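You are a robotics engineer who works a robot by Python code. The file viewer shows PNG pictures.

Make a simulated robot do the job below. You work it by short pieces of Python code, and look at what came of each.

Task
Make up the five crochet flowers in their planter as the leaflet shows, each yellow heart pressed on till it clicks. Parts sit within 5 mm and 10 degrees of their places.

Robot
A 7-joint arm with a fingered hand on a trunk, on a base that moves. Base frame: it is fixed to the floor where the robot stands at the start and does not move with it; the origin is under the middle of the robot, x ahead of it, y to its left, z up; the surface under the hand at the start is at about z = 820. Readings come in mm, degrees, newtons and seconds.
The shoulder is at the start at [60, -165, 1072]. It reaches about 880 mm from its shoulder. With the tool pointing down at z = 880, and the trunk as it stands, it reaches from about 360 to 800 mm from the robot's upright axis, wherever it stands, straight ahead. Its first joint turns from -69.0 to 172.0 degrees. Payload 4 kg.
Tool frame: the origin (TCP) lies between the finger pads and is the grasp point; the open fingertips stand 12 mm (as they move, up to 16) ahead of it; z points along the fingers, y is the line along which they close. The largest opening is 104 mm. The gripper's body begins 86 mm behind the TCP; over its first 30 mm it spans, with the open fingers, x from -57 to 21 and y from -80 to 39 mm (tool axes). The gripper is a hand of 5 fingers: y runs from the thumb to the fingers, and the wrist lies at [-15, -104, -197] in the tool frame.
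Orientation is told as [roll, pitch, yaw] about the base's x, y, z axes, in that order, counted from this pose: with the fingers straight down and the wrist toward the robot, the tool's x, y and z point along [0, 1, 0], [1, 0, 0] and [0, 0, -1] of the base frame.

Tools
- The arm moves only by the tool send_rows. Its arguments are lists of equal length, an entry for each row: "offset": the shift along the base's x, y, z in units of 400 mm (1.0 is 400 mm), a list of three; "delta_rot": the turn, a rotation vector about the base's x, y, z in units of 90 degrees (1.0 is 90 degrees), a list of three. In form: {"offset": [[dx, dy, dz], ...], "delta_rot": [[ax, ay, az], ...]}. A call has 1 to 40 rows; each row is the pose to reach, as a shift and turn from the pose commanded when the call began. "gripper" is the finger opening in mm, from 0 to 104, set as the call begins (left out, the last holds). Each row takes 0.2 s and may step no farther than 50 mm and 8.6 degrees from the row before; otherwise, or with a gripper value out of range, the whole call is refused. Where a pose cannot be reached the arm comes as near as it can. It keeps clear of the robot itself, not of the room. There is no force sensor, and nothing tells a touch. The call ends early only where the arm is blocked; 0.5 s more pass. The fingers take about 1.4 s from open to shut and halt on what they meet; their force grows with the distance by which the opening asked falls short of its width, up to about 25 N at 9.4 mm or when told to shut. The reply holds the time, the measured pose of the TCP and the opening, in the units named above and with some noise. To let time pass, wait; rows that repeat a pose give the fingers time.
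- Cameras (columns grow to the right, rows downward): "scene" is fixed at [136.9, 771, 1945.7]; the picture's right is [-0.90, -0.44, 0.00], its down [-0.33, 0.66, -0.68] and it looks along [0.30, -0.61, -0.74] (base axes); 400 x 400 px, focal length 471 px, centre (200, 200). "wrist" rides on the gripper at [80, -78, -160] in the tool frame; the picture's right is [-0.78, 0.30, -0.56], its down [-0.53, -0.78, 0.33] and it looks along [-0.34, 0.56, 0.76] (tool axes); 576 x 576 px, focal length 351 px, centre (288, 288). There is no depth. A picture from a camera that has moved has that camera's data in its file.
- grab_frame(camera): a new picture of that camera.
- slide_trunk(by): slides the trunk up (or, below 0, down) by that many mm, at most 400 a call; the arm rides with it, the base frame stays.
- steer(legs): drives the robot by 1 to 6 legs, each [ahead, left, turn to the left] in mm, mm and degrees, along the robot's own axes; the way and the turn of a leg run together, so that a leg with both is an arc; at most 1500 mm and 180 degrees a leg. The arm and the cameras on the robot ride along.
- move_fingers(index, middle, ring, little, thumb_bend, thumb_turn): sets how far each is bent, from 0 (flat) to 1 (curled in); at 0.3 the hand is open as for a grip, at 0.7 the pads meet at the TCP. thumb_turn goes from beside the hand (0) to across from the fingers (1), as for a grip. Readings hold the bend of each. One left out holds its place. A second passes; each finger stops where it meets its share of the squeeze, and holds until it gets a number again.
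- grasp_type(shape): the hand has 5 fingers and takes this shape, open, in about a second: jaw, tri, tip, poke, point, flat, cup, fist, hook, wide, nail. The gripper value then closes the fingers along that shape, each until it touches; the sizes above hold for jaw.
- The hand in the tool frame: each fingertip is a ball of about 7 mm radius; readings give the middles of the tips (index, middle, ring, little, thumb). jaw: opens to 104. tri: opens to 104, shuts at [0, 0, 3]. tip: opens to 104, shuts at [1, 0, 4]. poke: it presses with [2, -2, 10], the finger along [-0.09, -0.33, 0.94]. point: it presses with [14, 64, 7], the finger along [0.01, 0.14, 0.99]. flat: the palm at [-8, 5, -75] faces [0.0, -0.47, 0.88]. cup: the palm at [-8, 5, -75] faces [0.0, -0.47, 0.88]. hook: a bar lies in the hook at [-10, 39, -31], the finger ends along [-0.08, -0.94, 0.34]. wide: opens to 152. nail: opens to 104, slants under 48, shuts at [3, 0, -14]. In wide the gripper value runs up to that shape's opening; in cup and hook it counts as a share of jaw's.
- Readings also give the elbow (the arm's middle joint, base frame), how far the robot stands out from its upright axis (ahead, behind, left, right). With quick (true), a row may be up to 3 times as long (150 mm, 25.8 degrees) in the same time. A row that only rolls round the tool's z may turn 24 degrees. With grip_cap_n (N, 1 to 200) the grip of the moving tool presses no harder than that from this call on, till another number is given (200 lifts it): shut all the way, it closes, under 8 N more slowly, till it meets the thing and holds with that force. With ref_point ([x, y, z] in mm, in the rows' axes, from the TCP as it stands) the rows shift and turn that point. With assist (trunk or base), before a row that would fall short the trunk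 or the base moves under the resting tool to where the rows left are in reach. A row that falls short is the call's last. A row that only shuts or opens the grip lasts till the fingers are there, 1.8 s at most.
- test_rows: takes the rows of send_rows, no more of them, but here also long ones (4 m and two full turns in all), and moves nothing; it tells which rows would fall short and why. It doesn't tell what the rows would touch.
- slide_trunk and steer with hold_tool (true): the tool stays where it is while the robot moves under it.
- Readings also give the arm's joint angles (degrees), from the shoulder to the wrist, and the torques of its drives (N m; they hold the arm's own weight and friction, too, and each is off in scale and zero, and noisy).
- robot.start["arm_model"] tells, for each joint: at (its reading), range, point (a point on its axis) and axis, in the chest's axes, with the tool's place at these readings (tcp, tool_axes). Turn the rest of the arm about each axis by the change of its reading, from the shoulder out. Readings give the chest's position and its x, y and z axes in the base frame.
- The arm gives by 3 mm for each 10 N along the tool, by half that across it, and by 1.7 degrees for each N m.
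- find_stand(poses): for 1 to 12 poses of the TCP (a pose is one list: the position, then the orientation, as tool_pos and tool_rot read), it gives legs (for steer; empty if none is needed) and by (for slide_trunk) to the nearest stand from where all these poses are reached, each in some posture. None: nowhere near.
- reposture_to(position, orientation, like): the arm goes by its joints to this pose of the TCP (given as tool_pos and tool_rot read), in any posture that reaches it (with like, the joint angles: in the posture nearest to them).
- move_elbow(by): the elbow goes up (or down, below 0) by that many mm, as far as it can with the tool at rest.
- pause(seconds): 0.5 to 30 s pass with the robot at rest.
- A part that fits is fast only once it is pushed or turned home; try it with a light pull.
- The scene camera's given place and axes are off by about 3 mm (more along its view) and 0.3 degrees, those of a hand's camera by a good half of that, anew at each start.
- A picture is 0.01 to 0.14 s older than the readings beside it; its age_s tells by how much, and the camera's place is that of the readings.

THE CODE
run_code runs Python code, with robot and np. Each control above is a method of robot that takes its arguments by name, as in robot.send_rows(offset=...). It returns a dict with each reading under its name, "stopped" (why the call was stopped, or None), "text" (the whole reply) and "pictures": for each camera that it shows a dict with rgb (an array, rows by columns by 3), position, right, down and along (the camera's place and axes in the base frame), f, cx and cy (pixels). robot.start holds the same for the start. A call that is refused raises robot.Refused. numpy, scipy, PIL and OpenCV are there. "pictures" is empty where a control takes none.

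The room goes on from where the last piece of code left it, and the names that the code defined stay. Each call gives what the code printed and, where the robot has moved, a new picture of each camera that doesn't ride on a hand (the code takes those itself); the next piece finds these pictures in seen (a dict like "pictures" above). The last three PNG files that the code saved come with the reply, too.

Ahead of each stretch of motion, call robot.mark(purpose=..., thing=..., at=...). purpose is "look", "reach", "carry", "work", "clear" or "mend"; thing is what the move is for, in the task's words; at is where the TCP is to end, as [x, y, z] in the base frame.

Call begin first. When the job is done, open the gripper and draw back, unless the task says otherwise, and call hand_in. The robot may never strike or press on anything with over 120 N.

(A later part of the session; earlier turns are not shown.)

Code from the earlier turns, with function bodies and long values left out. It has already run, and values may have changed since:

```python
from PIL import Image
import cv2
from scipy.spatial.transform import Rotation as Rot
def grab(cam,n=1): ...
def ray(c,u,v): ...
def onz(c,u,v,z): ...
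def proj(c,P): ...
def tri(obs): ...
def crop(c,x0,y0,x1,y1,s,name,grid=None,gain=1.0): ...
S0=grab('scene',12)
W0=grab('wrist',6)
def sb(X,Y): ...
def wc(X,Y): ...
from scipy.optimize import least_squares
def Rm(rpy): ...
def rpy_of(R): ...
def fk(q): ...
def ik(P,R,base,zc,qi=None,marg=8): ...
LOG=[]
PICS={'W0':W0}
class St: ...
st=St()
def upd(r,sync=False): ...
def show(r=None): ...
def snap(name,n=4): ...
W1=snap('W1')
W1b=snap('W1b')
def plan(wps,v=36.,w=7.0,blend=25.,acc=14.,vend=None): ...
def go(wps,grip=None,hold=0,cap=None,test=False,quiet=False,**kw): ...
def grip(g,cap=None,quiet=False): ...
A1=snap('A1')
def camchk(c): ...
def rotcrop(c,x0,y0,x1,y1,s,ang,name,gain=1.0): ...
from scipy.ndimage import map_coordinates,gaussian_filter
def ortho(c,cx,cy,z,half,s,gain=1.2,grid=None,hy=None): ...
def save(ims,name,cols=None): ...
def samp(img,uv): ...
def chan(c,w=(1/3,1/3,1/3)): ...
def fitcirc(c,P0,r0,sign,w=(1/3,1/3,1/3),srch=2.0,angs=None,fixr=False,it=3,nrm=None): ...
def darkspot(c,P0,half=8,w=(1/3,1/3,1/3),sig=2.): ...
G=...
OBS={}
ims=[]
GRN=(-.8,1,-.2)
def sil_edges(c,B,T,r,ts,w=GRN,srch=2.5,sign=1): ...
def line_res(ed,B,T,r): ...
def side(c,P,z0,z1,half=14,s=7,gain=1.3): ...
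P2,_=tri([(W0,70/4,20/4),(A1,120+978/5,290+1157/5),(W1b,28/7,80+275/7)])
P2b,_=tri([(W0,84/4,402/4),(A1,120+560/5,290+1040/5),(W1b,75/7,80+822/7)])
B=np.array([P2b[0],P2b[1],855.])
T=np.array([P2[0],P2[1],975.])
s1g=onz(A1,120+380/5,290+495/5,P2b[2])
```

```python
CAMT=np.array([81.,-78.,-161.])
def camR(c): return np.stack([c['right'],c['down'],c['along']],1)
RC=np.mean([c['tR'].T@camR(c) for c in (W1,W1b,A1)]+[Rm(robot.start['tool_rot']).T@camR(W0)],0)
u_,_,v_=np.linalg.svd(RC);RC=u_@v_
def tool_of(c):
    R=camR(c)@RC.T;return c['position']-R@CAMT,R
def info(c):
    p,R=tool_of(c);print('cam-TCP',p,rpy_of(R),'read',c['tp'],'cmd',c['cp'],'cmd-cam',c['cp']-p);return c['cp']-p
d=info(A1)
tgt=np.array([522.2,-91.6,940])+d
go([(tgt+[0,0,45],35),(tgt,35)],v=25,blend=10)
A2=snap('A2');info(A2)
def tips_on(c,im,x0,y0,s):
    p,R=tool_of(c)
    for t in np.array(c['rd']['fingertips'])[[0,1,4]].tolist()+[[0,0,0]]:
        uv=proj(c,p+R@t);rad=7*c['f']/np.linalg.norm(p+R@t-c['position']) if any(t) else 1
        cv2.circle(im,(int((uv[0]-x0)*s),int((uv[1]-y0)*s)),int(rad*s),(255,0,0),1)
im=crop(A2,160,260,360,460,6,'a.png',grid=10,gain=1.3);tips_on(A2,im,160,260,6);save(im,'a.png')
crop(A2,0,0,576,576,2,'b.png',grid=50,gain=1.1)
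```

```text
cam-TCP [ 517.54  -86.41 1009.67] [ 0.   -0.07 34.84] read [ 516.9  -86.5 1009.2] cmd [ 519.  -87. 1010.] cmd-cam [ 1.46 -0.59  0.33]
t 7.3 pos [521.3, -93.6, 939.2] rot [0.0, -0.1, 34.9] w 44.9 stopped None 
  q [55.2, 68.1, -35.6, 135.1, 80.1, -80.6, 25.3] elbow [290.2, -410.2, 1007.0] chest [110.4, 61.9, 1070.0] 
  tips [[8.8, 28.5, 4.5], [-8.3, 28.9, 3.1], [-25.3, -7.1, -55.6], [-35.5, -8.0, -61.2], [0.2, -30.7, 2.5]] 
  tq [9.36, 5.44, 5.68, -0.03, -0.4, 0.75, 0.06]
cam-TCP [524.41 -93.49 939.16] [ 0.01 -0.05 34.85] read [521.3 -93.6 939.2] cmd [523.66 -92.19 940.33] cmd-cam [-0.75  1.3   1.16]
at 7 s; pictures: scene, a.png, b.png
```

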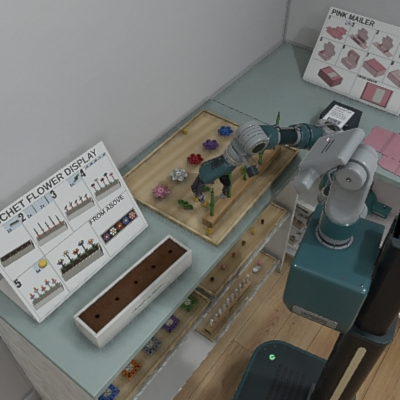

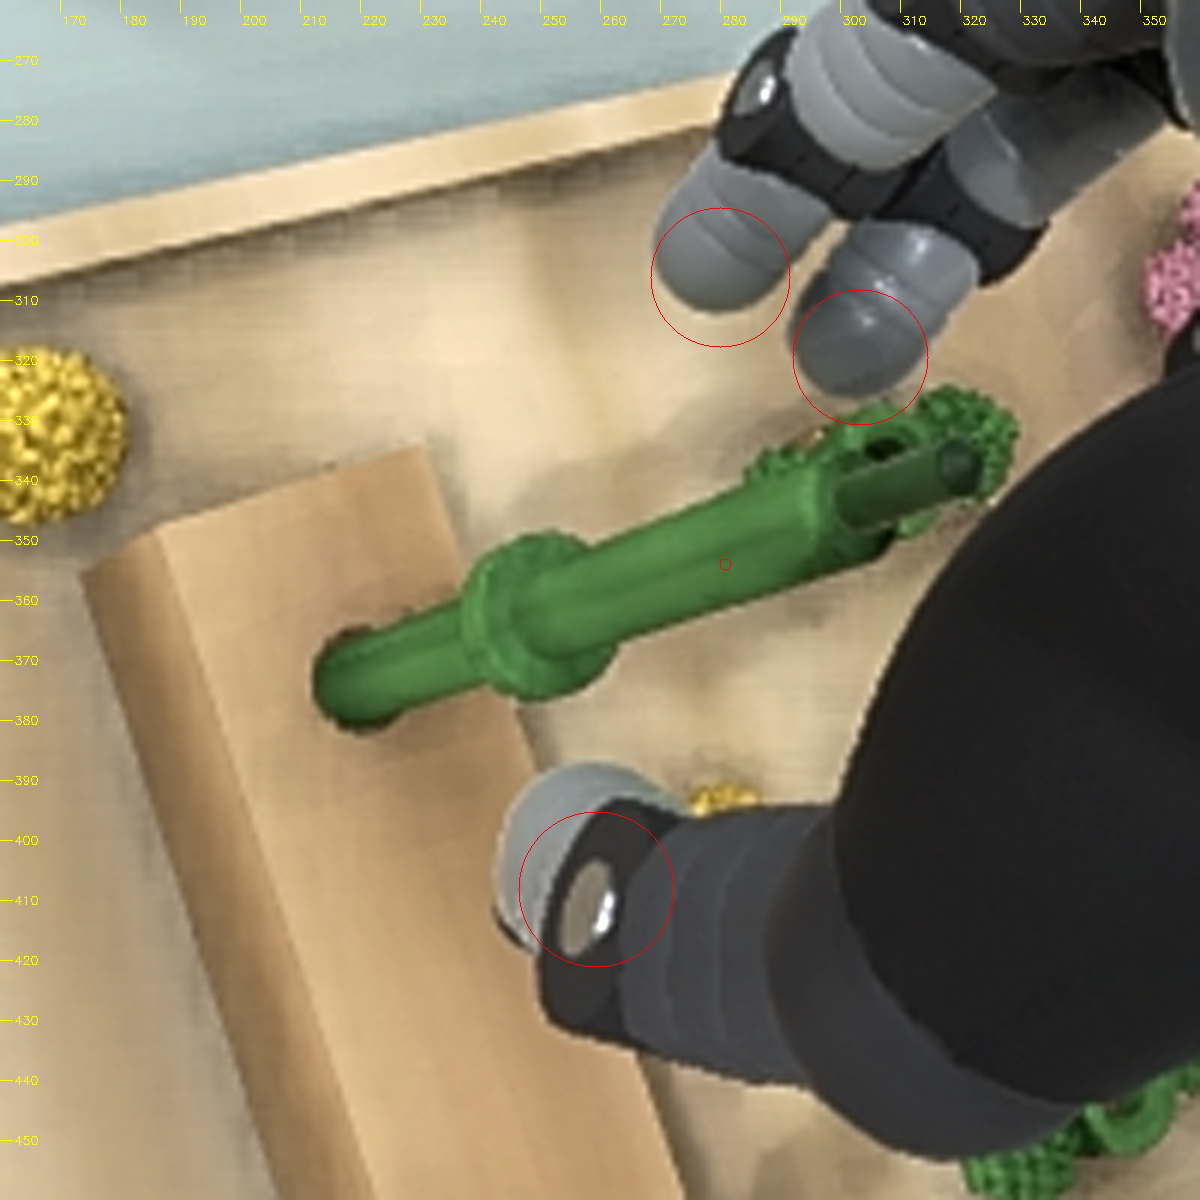

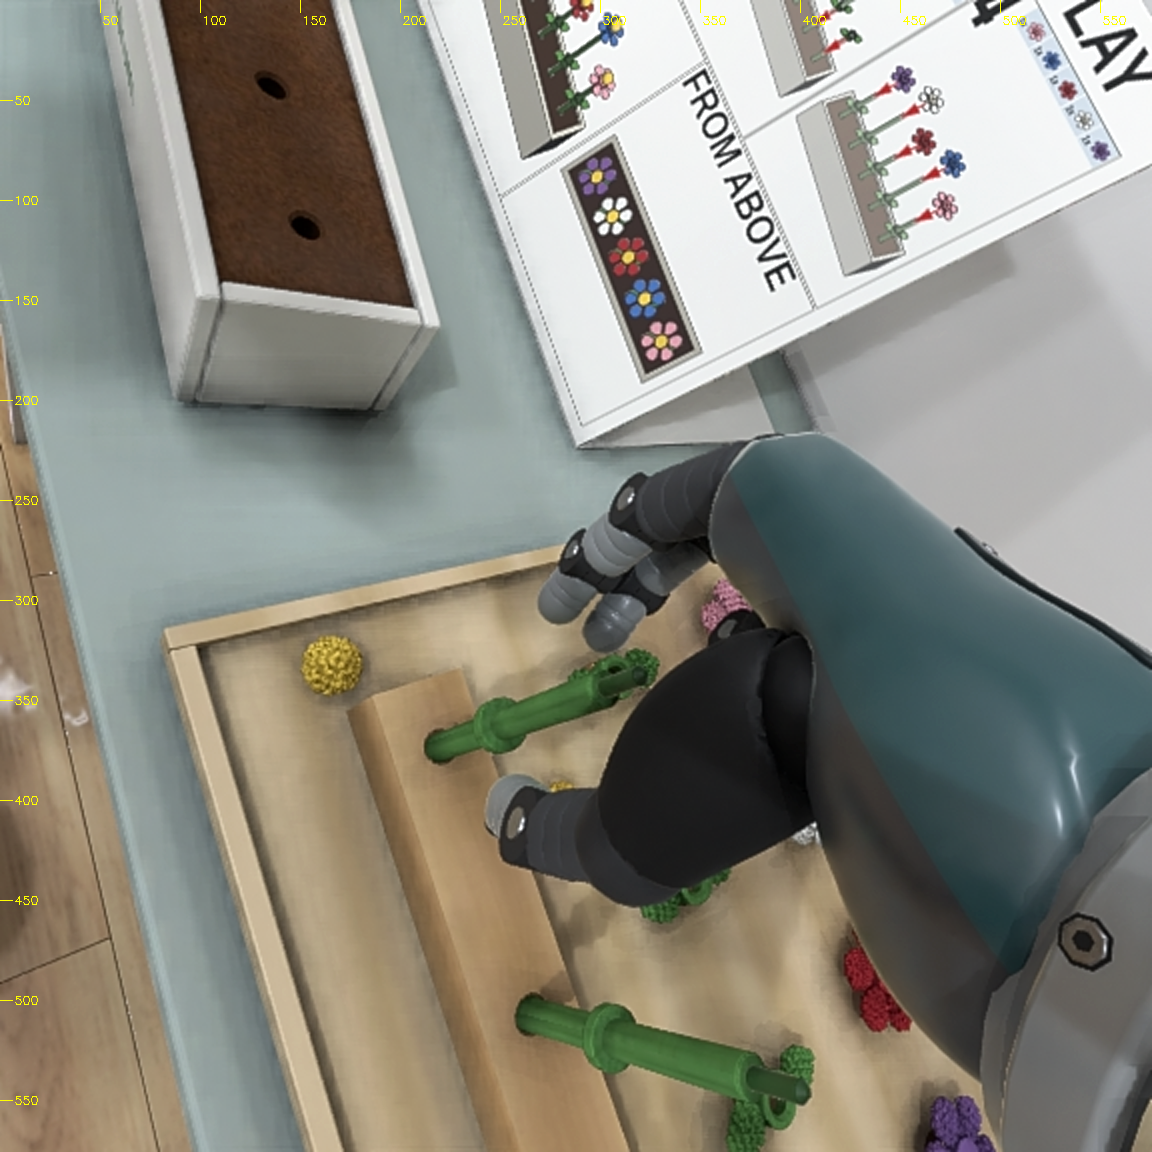

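```python
def altcam(c):
    d=dict(c);d['position']=c['tp']+c['tR']@CAMT;M=c['tR']@RC;d['right'],d['down'],d['along']=M.T;return d
for nm,c in(('camA1',A1),('camA2',A2),('readA1',altcam(A1)),('readA2',altcam(A2))):
    o=[]
    for P0 in ([507.8,-185.5,861.3],[522.3,-91.7,861.3]):
        Pc,r,e=fitcirc(c,[P0[0],P0[1],907],8,-1,w=GRN,srch=3);o.append((Pc,round(r,2),round(e,2)))
    for P0 in ([559,105,885],[575.5,169,885]):
        P=darkspot(c,P0,half=10,sig=3);Pc,r,e=fitcirc(c,P,6,1,srch=2);o.append((Pc,round(r,2),round(e,2)))
    print(nm,o)
save([side(c,P,835,995) for P in([507.8,-185.5],[522.3,-91.7]) for c in (A1,A2,altcam(A2))],'a.png')
```

```text
camA1 [(array([ 507.29, -185.02,  907.  ]), np.float64(8.63), np.float64(0.17)), (array([522.57, -91.88, 907.  ]), np.float64(8.59), np.float64(0.13)), (array([558.42, 103.68, 885.  ]), np.float64(5.14), np.float64(0.09)), (array([576.09, 169.26, 885.  ]), np.float64(6.62), np.float64(0.1))]
camA2 [(array([ 508.13, -185.31,  907.  ]), np.float64(8.9), np.float64(0.3)), (array([523.31, -91.93, 907.  ]), np.float64(8.64), np.float64(0.26)), (array([559.7 , 103.72, 885.  ]), np.float64(5.13), np.float64(0.07)), (array([576.33, 168.08, 885.  ]), np.float64(5.09), np.float64(0.11))]
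readA1 [(array([ 506.44, -184.68,  907.  ]), np.float64(8.63), np.float64(0.19)), (array([521.64, -91.73, 907.  ]), np.float64(8.58), np.float64(0.12)), (array([557.4 , 103.72, 885.  ]), np.float64(5.15), np.float64(0.11)), (array([575.08, 169.38, 885.  ]), np.float64(6.63), np.float64(0.09))]
readA2 [(array([ 505.57, -185.86,  907.  ]), np.float64(8.65), np.float64(0.24)), (array([520.2 , -91.99, 907.  ]), np.float64(8.63), np.float64(0.27)), (array([556.57, 103.76, 885.  ]), np.float64(5.14), np.float64(0.06)), (array([573.19, 168.22, 885.  ]), np.float64(5.1), np.float64(0.11))]
at 7 s; pictures: a.png
```

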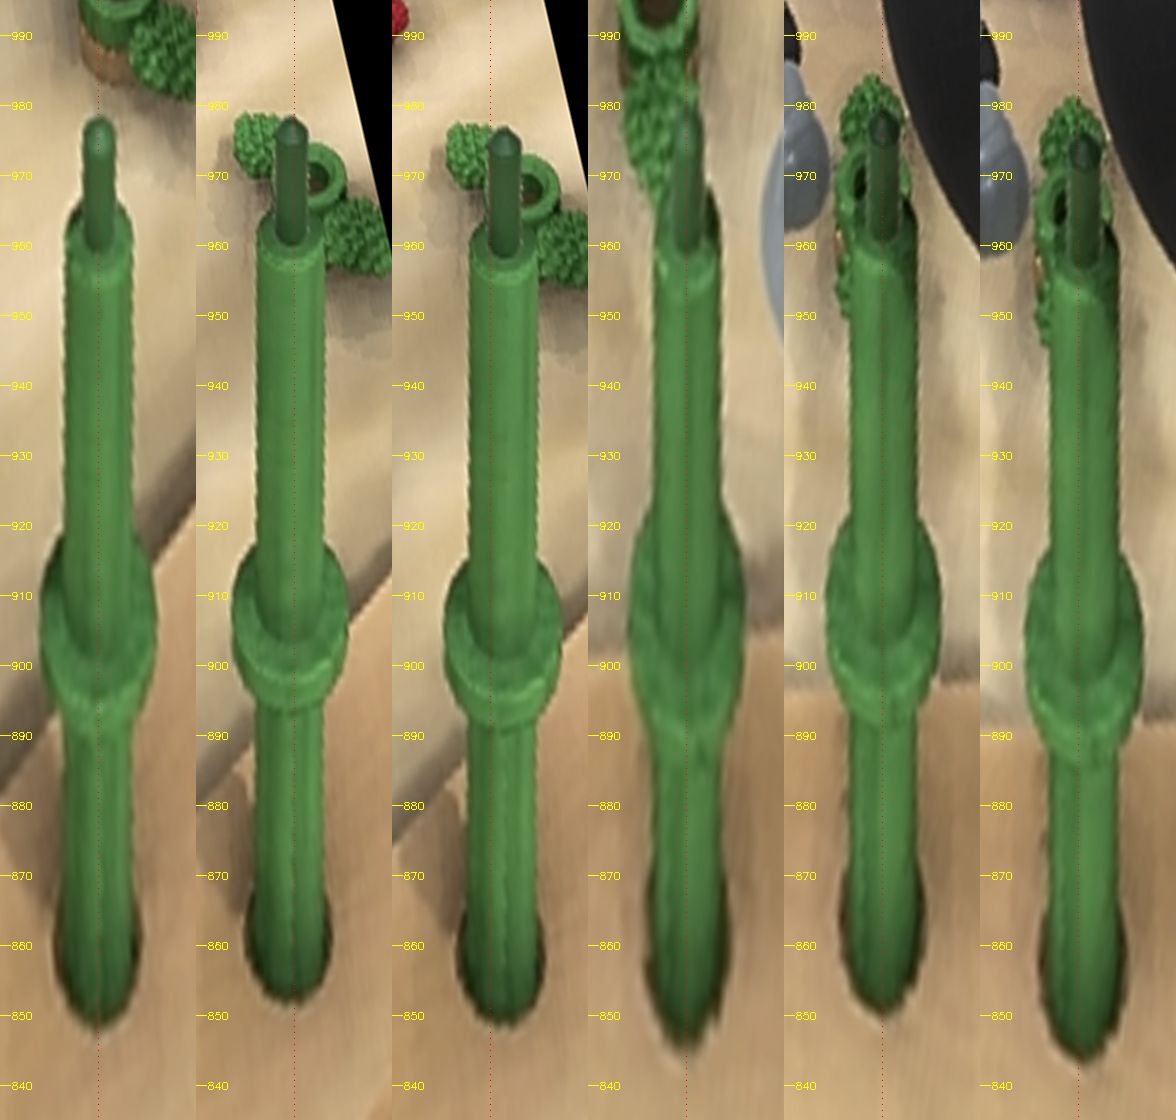

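```python
go([(st.cp+[-0.9,1.4,0],None)],grip=0,cap=15,hold=5)
A3=snap('A3');info(A3)
im=crop(A3,160,260,360,460,6,'a.png',grid=10,gain=1.3);tips_on(A3,im,160,260,6);save(im,'a.png')
save([side(c,P,835,995) for P in([507.8,-185.5],[522.3,-91.7]) for c in (A2,A3)],'b.png')
```

```text
t 8.9 pos [521.8, -90.1, 939.8] rot [0.0, -0.2, 34.8] w 4.8 stopped None 
  q [55.5, 67.8, -35.6, 135.5, 79.9, -80.9, 25.9] elbow [294.0, -408.7, 1006.1] chest [110.4, 62.1, 1070.0] 
  tips [[8.8, 8.4, 3.7], [-7.8, 8.2, 4.0], [-25.3, -7.1, -55.6], [-35.5, -8.0, -61.2], [-0.5, -12.2, 3.3]] 
  tq [9.6, 5.26, 5.74, -0.37, -0.27, 0.62, 0.02]
cam-TCP [521.81 -91.24 940.39] [ 0.04 -0.17 34.8 ] read [521.8 -90.1 939.8] cmd [522.76 -90.79 940.33] cmd-cam [ 0.95  0.44 -0.06]
at 9 s; pictures: scene, a.png, b.png
```

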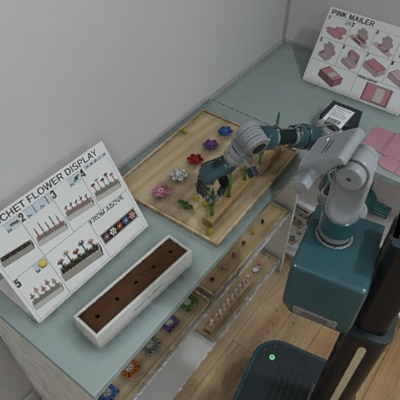

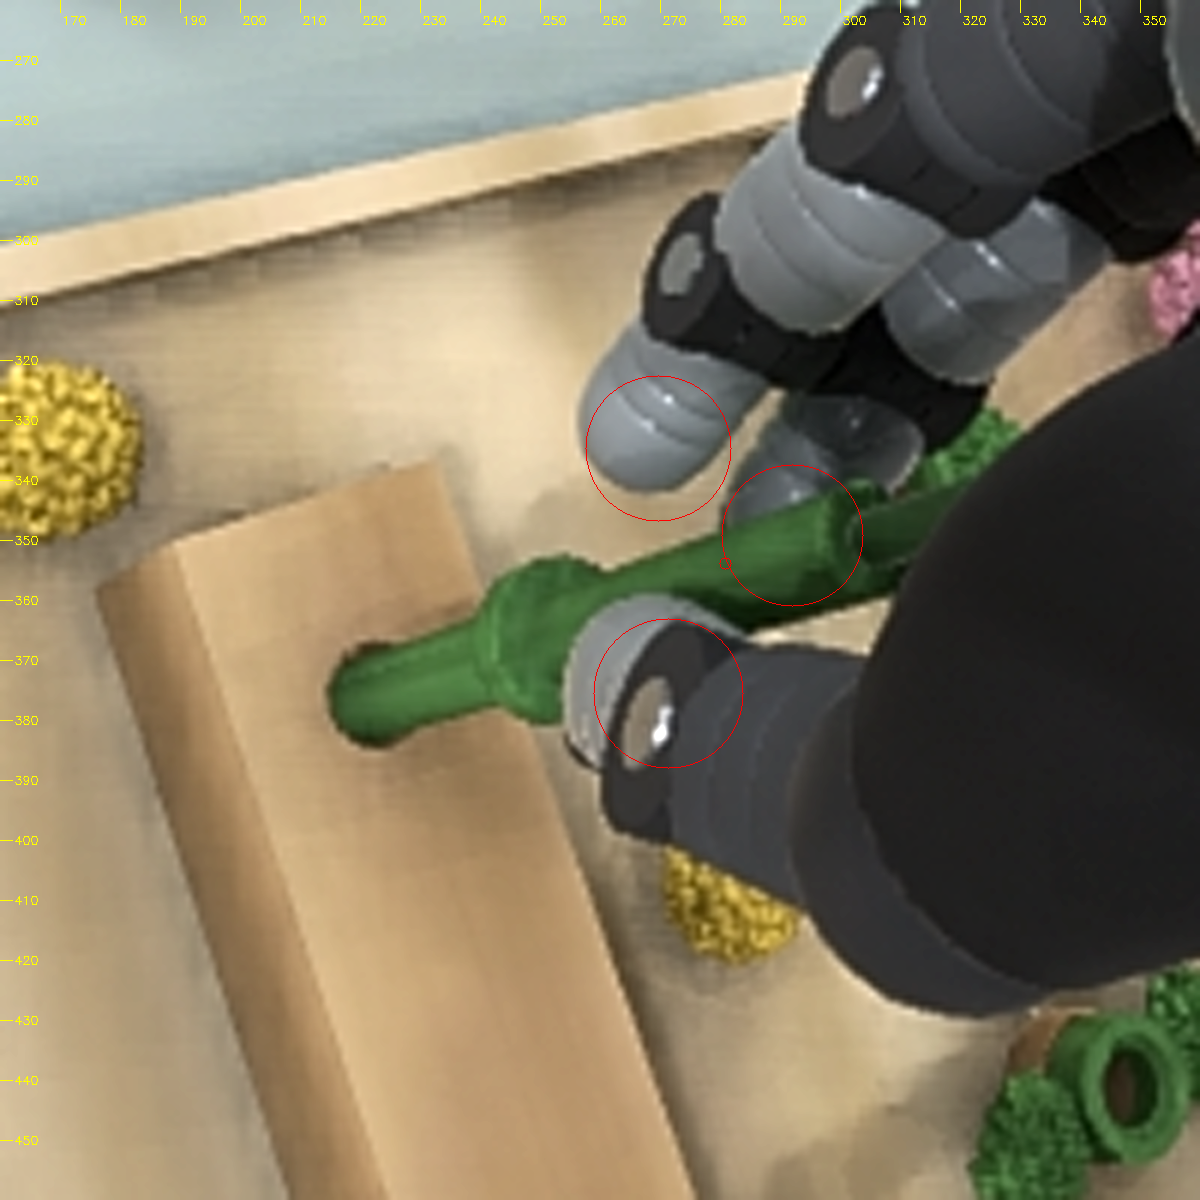

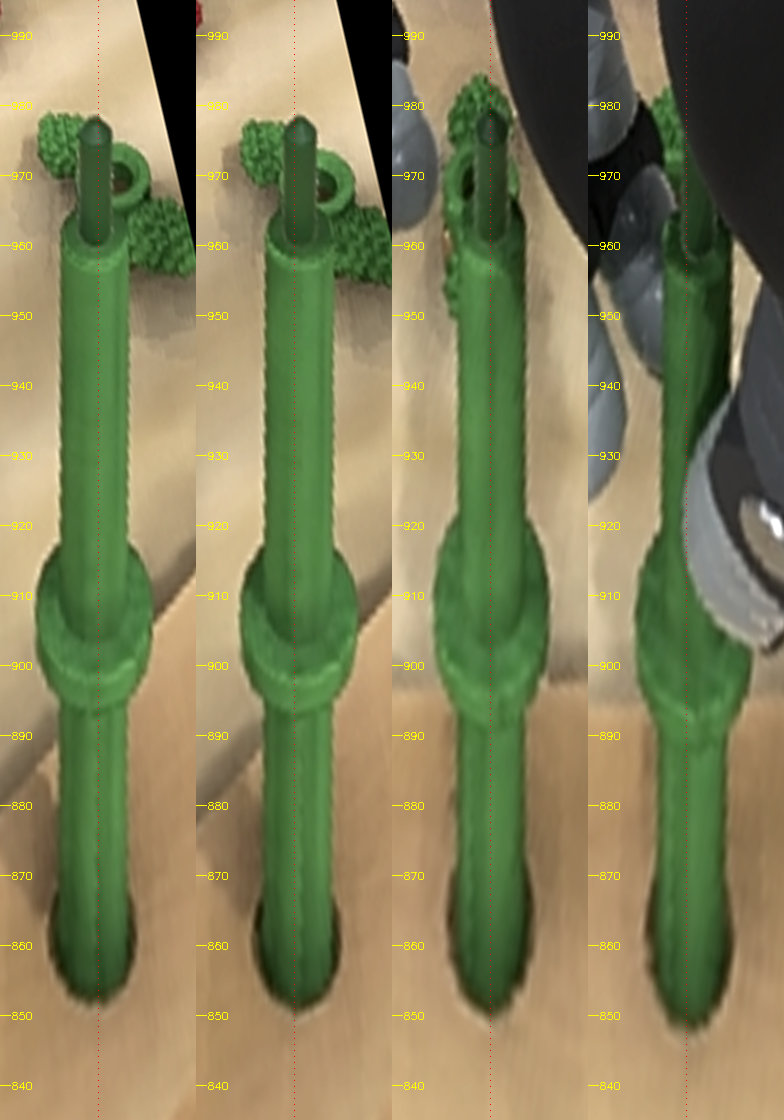

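```python
HOLE={1:np.array([625.3,360.5]),2:np.array([608.6,296.5]),3:np.array([592.0,232.5]),4:np.array([575.4,168.5]),5:np.array([558.7,104.3])}
robot.mark(purpose='carry',thing='short stem',at=[625,360,955])
r=upd(robot.slide_trunk(by=115));show()
st.cp=st.cp+[0,0,115]
A4=snap('A4');info(A4)
im=crop(A4,160,260,360,460,6,'a.png',grid=10,gain=1.3)
go([([625.3,360.5,1030],35)],test=True)
```

```text
t 11.0 pos [522.6, -90.6, 1055.0] rot [0.0, -0.1, 34.8] w 1.7 stopped None 
  q [55.3, 67.8, -35.8, 135.4, 79.7, -80.8, 25.8] elbow [291.1, -409.4, 1118.7] chest [110.7, 61.2, 1186.4] 
  tips [[7.8, 1.3, 1.7], [-8.9, 6.2, 5.2], [-24.8, -4.4, -65.1], [-37.5, -5.3, -70.9], [3.9, -5.3, 0.6]] 
  tq [9.96, 4.54, 6.0, -0.51, -0.23, 0.59, 0.06]
cam-TCP [ 522.76  -91.78 1054.17] [-0.03 -0.09 34.82] read [ 522.6  -90.6 1055. ] cmd [ 522.76  -90.79 1055.33] cmd-cam [-0.    0.98  1.16]
15 every row is in reach
fingertips at the last pose, as now bent (base frame): [[621.0, 368.0, 1027.0], [635.0, 357.0, 1024.0], [634.0, 337.0, 1094.0], [640.0, 327.0, 1100.0], [617.0, 360.0, 1028.0]]
at 11 s; pictures: scene, a.png
```

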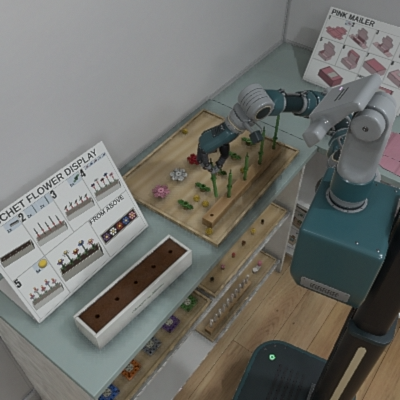

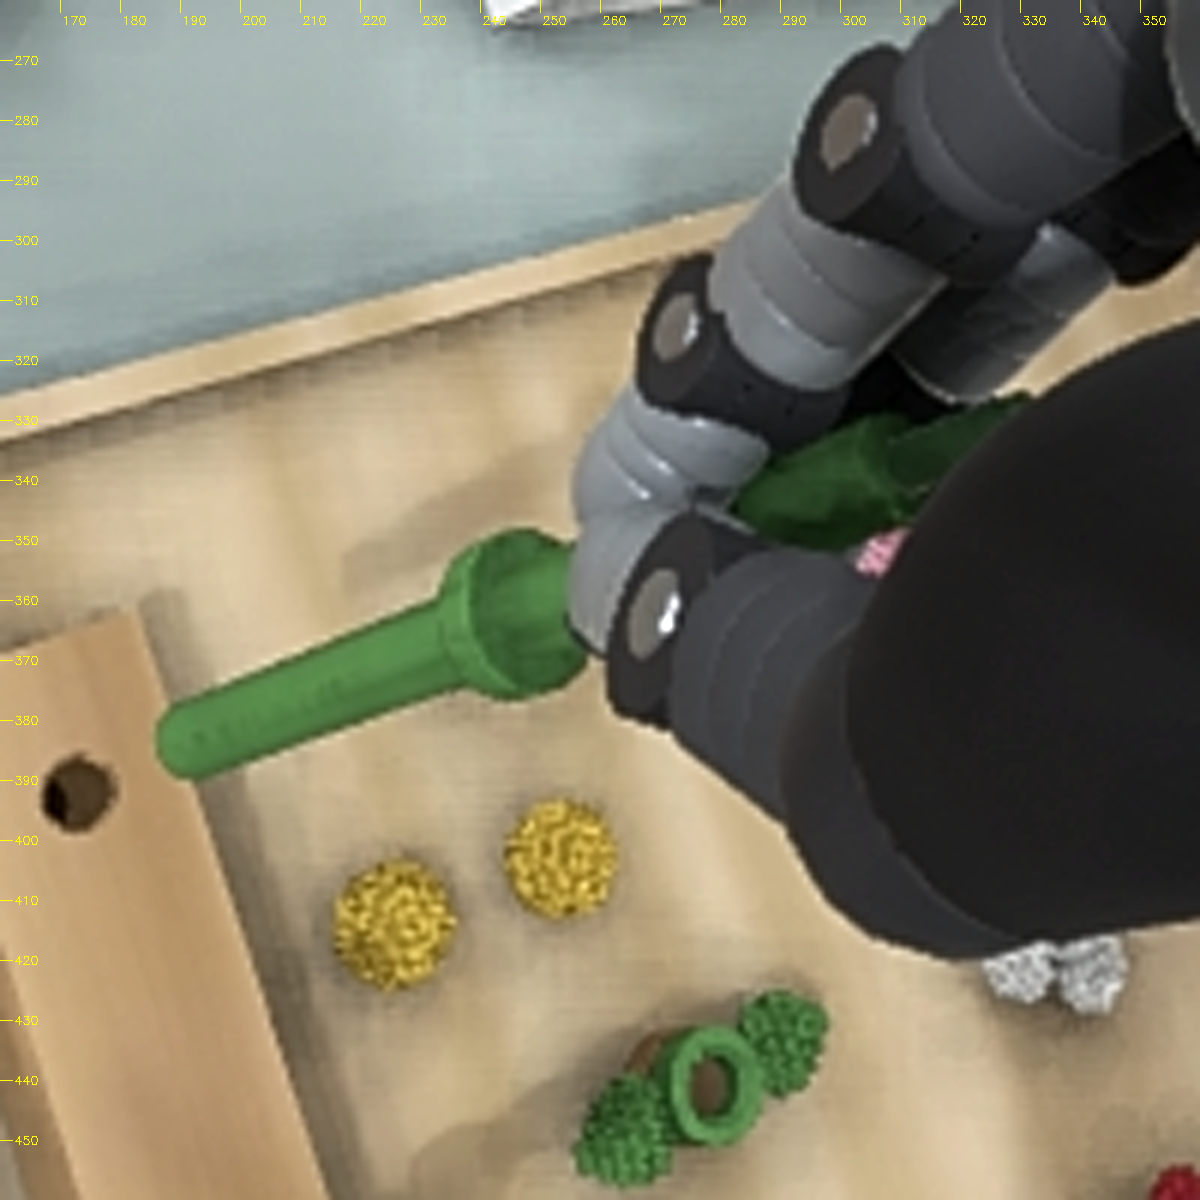

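```python
S1=grab('scene',10)
crop(S1,185,125,250,230,12,'a.png',grid=10,gain=1.5)
A4b=snap('A4b')
im=crop(A4b,170,290,350,410,8,'b.png',grid=10,gain=1.8);tips_on(A4b,im,170,290,8);save(im,'b.png')
im=crop(A3,170,290,350,410,8,'c.png',grid=10,gain=1.8);tips_on(A3,im,170,290,8);save(im,'c.png')
print(LOG[-1]);print(LOG[-2])
```

```text
{'stopped': None, 't': 11.0, 'tool_pos': [522.6, -90.6, 1055.0], 'tool_rot': [0.0, -0.1, 34.8], 'width': 1.7, 'shape': 'tri', 'bend': [0.72, 0.69, 1.0, 1.0, 0.69, 1.0], 'fingertips': [[7.8, 1.3, 1.7], [-8.9, 6.2, 5.2], [-24.8, -4.4, -65.1], [-37.5, -5.3, -70.9], [3.9, -5.3, 0.6]], 'joint angles': [55.3, 67.8, -35.8, 135.4, 79.7, -80.8, 25.8], 'joint torques': [9.96, 4.54, 6.0, -0.51, -0.23, 0.59, 0.06], 'elbow': [291.1, -409.4, 1118.7], 'trunk travel left (down, up)': [-682.0, 228.0], 'robot x, y, heading': [110.8, 67.7, 0.2], 'stands out': [468.0, 240.0, 240.0, 556.0], 'chest position': [110.7, 61.2, 1186.4], 'chest axes': [[1.0, -0.0001, -0.0017], [0.0001, 1.0, 0.0033], [0.0017, -0.0033, 1.0]]}
{'stopped': None, 't': 8.9, 'tool_pos': [521.8, -90.1, 939.8], 'tool_rot': [0.0, -0.2, 34.8], 'width': 4.8, 'shape': 'tri', 'bend': [0.69, 0.69, 0.95, 0.96, 0.66, 1.0], 'fingertips': [[8.8, 8.4, 3.7], [-7.8, 8.2, 4.0], [-25.3, -7.1, -55.6], [-35.5, -8.0, -61.2], [-0.5, -12.2, 3.3]], 'joint angles': [55.5, 67.8, -35.6, 135.5, 79.9, -80.9, 25.9], 'joint torques': [9.6, 5.26, 5.74, -0.37, -0.27, 0.62, 0.02], 'elbow': [294.0, -408.7, 1006.1], "joints allow a turn about the tool's z of": [130.0, -200.0], 'trunk travel left (down, up)': [-567.0, 343.0], 'robot x, y, heading': [110.8, 67.7, 0.2], 'stands out': [467.0, 240.0, 240.0, 555.0], 'chest position': [110.4, 62.1, 1070.0], 'chest axes': [[1.0, -0.0001, -0.0017], [0.0001, 1.0, 0.0032], [0.0017, -0.0032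, 1.0]]}
at 11 s; pictures: a.png, b.png, c.png
```

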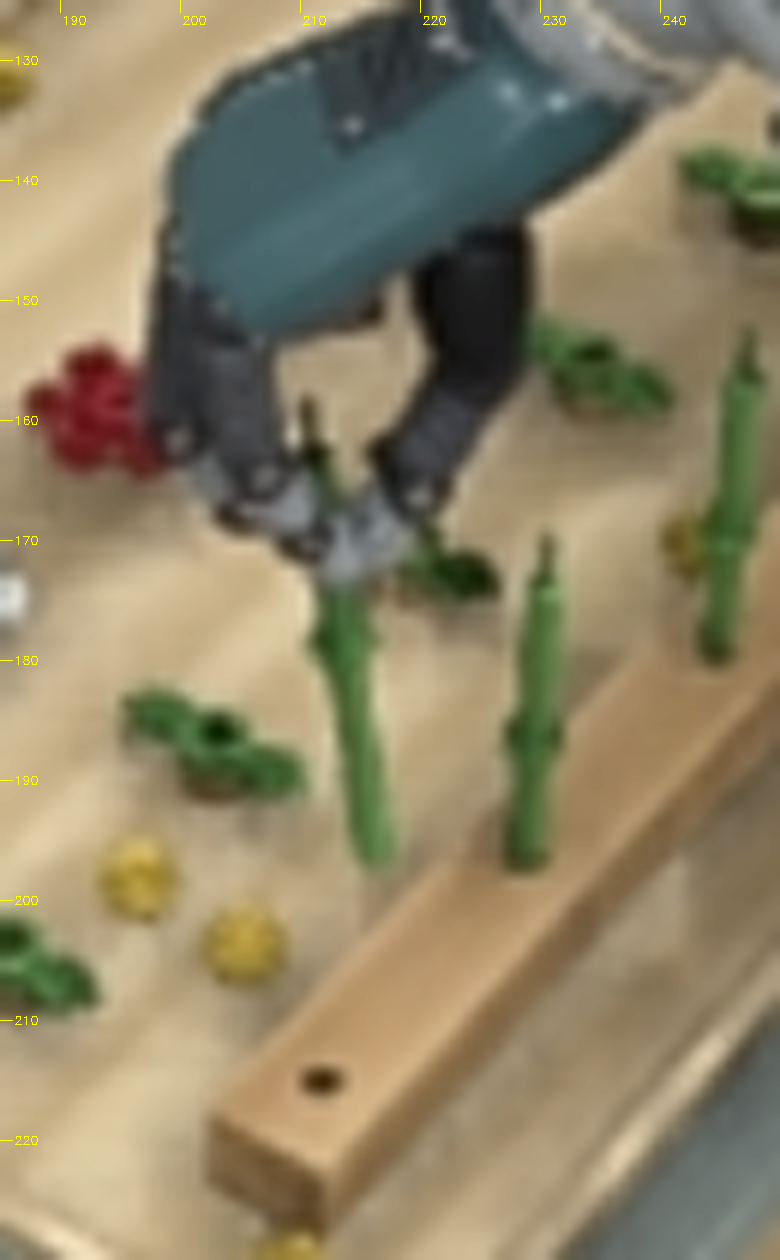

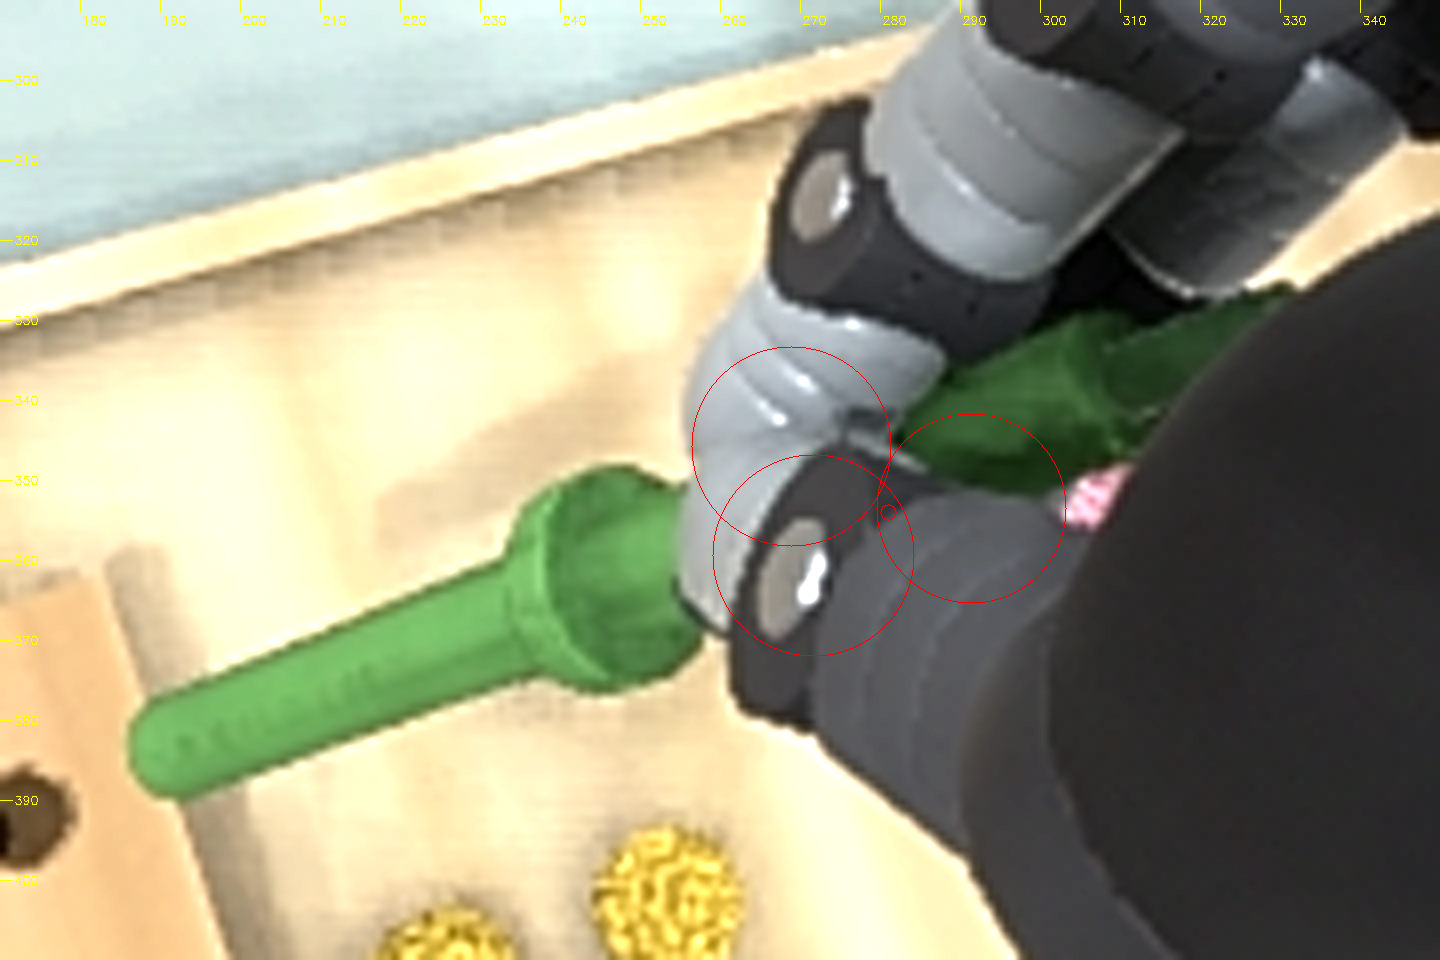

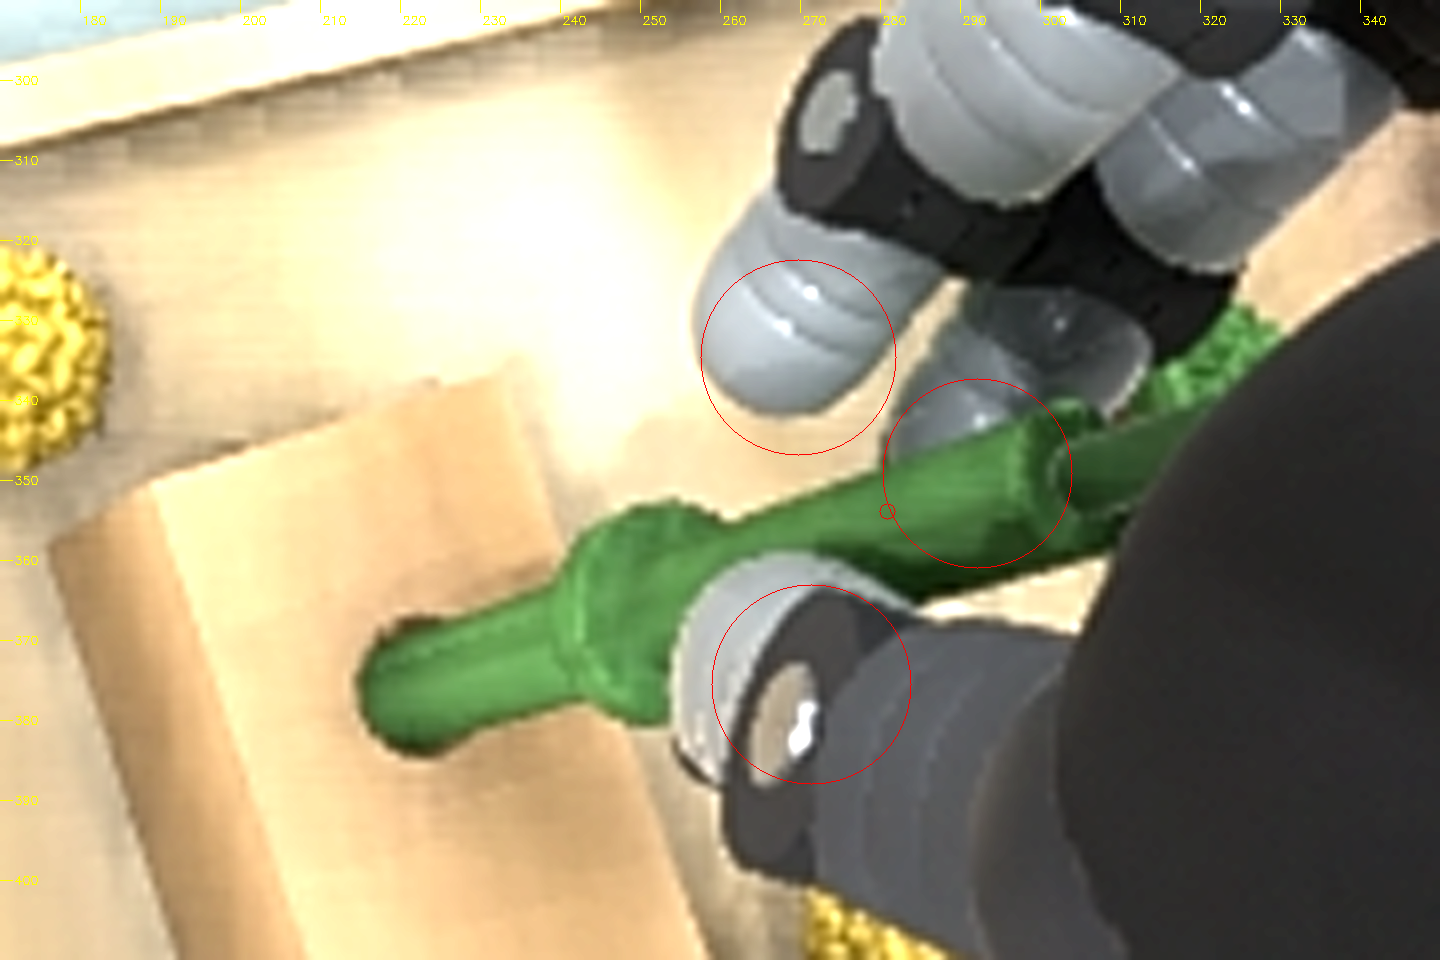

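```python
# refine the scene camera with points measured by the hand camera
def movecam(c,x):
    d=dict(c);M=Rot.from_rotvec(np.radians(x[3:6])).as_matrix()@camR(c);d['position']=c['position']+x[:3];d['right'],d['down'],d['along']=M.T;return d
def sdark(c,u,v,rad=3):
    img=gaussian_filter(cv2.resize(chan(c),None,fx=8,fy=8,interpolation=cv2.INTER_CUBIC),6);a=img[int((v-rad)*8):int((v+rad)*8),int((u-rad)*8):int((u+rad)*8)]
    i,j=np.unravel_index(a.argmin(),a.shape);return np.array([(int((u-rad)*8)+j+.5)/8,(int((v-rad)*8)+i+.5)/8])
cor=[([522.3,-91.7,861.3],sdark(S1,185+322/12,125+1082/12)),([558.7,104.3,885],sdark(S0,596/3.5,880/3.5)),([575.4,168.5,885],sdark(S0,538/3.5,932/3.5)),([592,232.5,885],sdark(S0,476/3.5,988/3.5)),
([507.6,-185.5,976],(185+548/12,125+545/12)),([507.7,-185.4,907],(185+533/12,125+735/12)),([721.8,-122.2,847],sb(286,667)[1:]),([706.6,-216.2,847],sb(409,551)[1:]),([691.4,-310.4,847],sb(527,443)[1:]),([676.3,-404.3,847],sb(636,342)[1:]),([661.3,-498.2,847],sb(739,247)[1:]),([477.5,-373.1,1016],sb(1009,228)[1:]),([462.4,-466.9,1016],sb(1112,121)[1:])]
f=lambda x:np.r_[np.concatenate([proj(movecam(S0,x),P)-uv for P,uv in cor])/.3,x[:3]/4,x[3:]/.4]
s=least_squares(f,np.zeros(6),loss='soft_l1');SX=s.x;print(SX,(s.fun[:-6]*.3).reshape(-1,2))
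def scene(n=8): return movecam(grab('scene',n),SX)
S1c=movecam(S1,SX)
p,R=tool_of(A4)
for nm,a,b in(('bot',(374,855),(191.8,383.4)),('col',(343,640),(246,362.3)),('sh',(313,455),(307,338))):
    P,res=tri([(S1c,185+a[0]/12,125+a[1]/12),(A4,*b)]);print(nm,P,R.T@(P-p),res)
```

```text
[-1.44  1.43  9.92 -0.1   0.14  0.34] [[ 0.19 -0.38]
 [-0.12  0.21]
 [-0.12  0.01]
 [ 0.04 -0.05]
 [ 0.06 -0.2 ]
 [ 0.14  0.03]
 [-0.15  0.12]
 [ 0.08  0.17]
 [-0.1   0.09]
 [-0.08  0.02]
 [-0.17 -0.05]
 [ 0.09 -0.28]
 [ 0.13  0.16]]
bot [509.01 -87.7  953.98] [ 11.24  -9.12 100.17] [array([0.05, 0.08]), array([ 0.28, -0.15])]
col [ 519.68  -88.84 1021.49] [ 4.19 -0.91 32.67] [array([0.06, 0.11]), array([ 0.41, -0.15])]
sh [ 528.72  -89.77 1074.91] [ -1.77   6.07 -20.73] [array([0.19, 0.39]), array([ 2.11, -0.34])]
at 11 s; pictures: none, as the robot has not moved
```

```python
def align(R,d,to=(0,0,-1)):
    a=R@(np.array(d,float)/np.linalg.norm(d));b=np.array(to,float);b/=np.linalg.norm(b);ax=np.cross(a,b);s=np.linalg.norm(ax)
    return R if s<1e-9 else Rot.from_rotvec(ax/s*np.arctan2(s,a@b)).as_matrix()@R
bot=np.array([11.3,-9.3,102.]);dirv=np.array([12.7,-14.9,121.])
Rt=align(Rm([0,0,35]),dirv);print(rpy_of(Rt))
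Pt=np.r_[HOLE[1],915]-Rt@bot;print(Pt)
go([(Pt+[-12,-50,25],Rt),(Pt,Rt)],test=True)
go([(Pt+[-12,-50,25],Rt),(Pt,Rt)],v=34)
B1=snap('B1');info(B1)
crop(B1,0,0,576,576,2,'a.png',grid=50,gain=1.1)
crop(B1,140,300,340,450,7,'b.png',grid=10,gain=1.6)
S2=scene();crop(S2,55,230,165,345,10,'c.png',grid=10,gain=1.5)
```

```text
[-5.99 -6.98 35.37]
[ 623.    358.14 1017.99]
15 every row is in reach
fingertips at the last pose, as now bent (base frame): [[619.0, 366.0, 1015.0], [633.0, 355.0, 1014.0], [621.0, 336.0, 1083.0], [626.0, 326.0, 1090.0], [615.0, 358.0, 1015.0]]
t 15.1 pos [622.3, 356.8, 1015.6] rot [-5.8, -7.0, 35.1] w 1.7 stopped None 
  q [84.0, -8.7, -81.8, 84.0, 43.2, -78.1, 56.2] elbow [501.8, -28.3, 1154.7] chest [111.8, 65.7, 1188.0] 
  tips [[7.8, 1.3, 1.7], [-9.2, 6.8, 4.5], [-24.8, -4.4, -65.1], [-37.5, -5.3, -70.9], [3.4, -4.6, 0.5]] 
  tq [16.98, -0.61, 7.46, 1.4, -0.76, 0.3, 0.04]
cam-TCP [ 621.76  357.78 1015.2 ] [-5.88 -6.95 35.02] read [ 622.3  356.8 1015.6] cmd [ 623.    358.14 1017.99] cmd-cam [1.24 0.36 2.79]
at 15 s; pictures: scene, a.png, b.png, c.png
```

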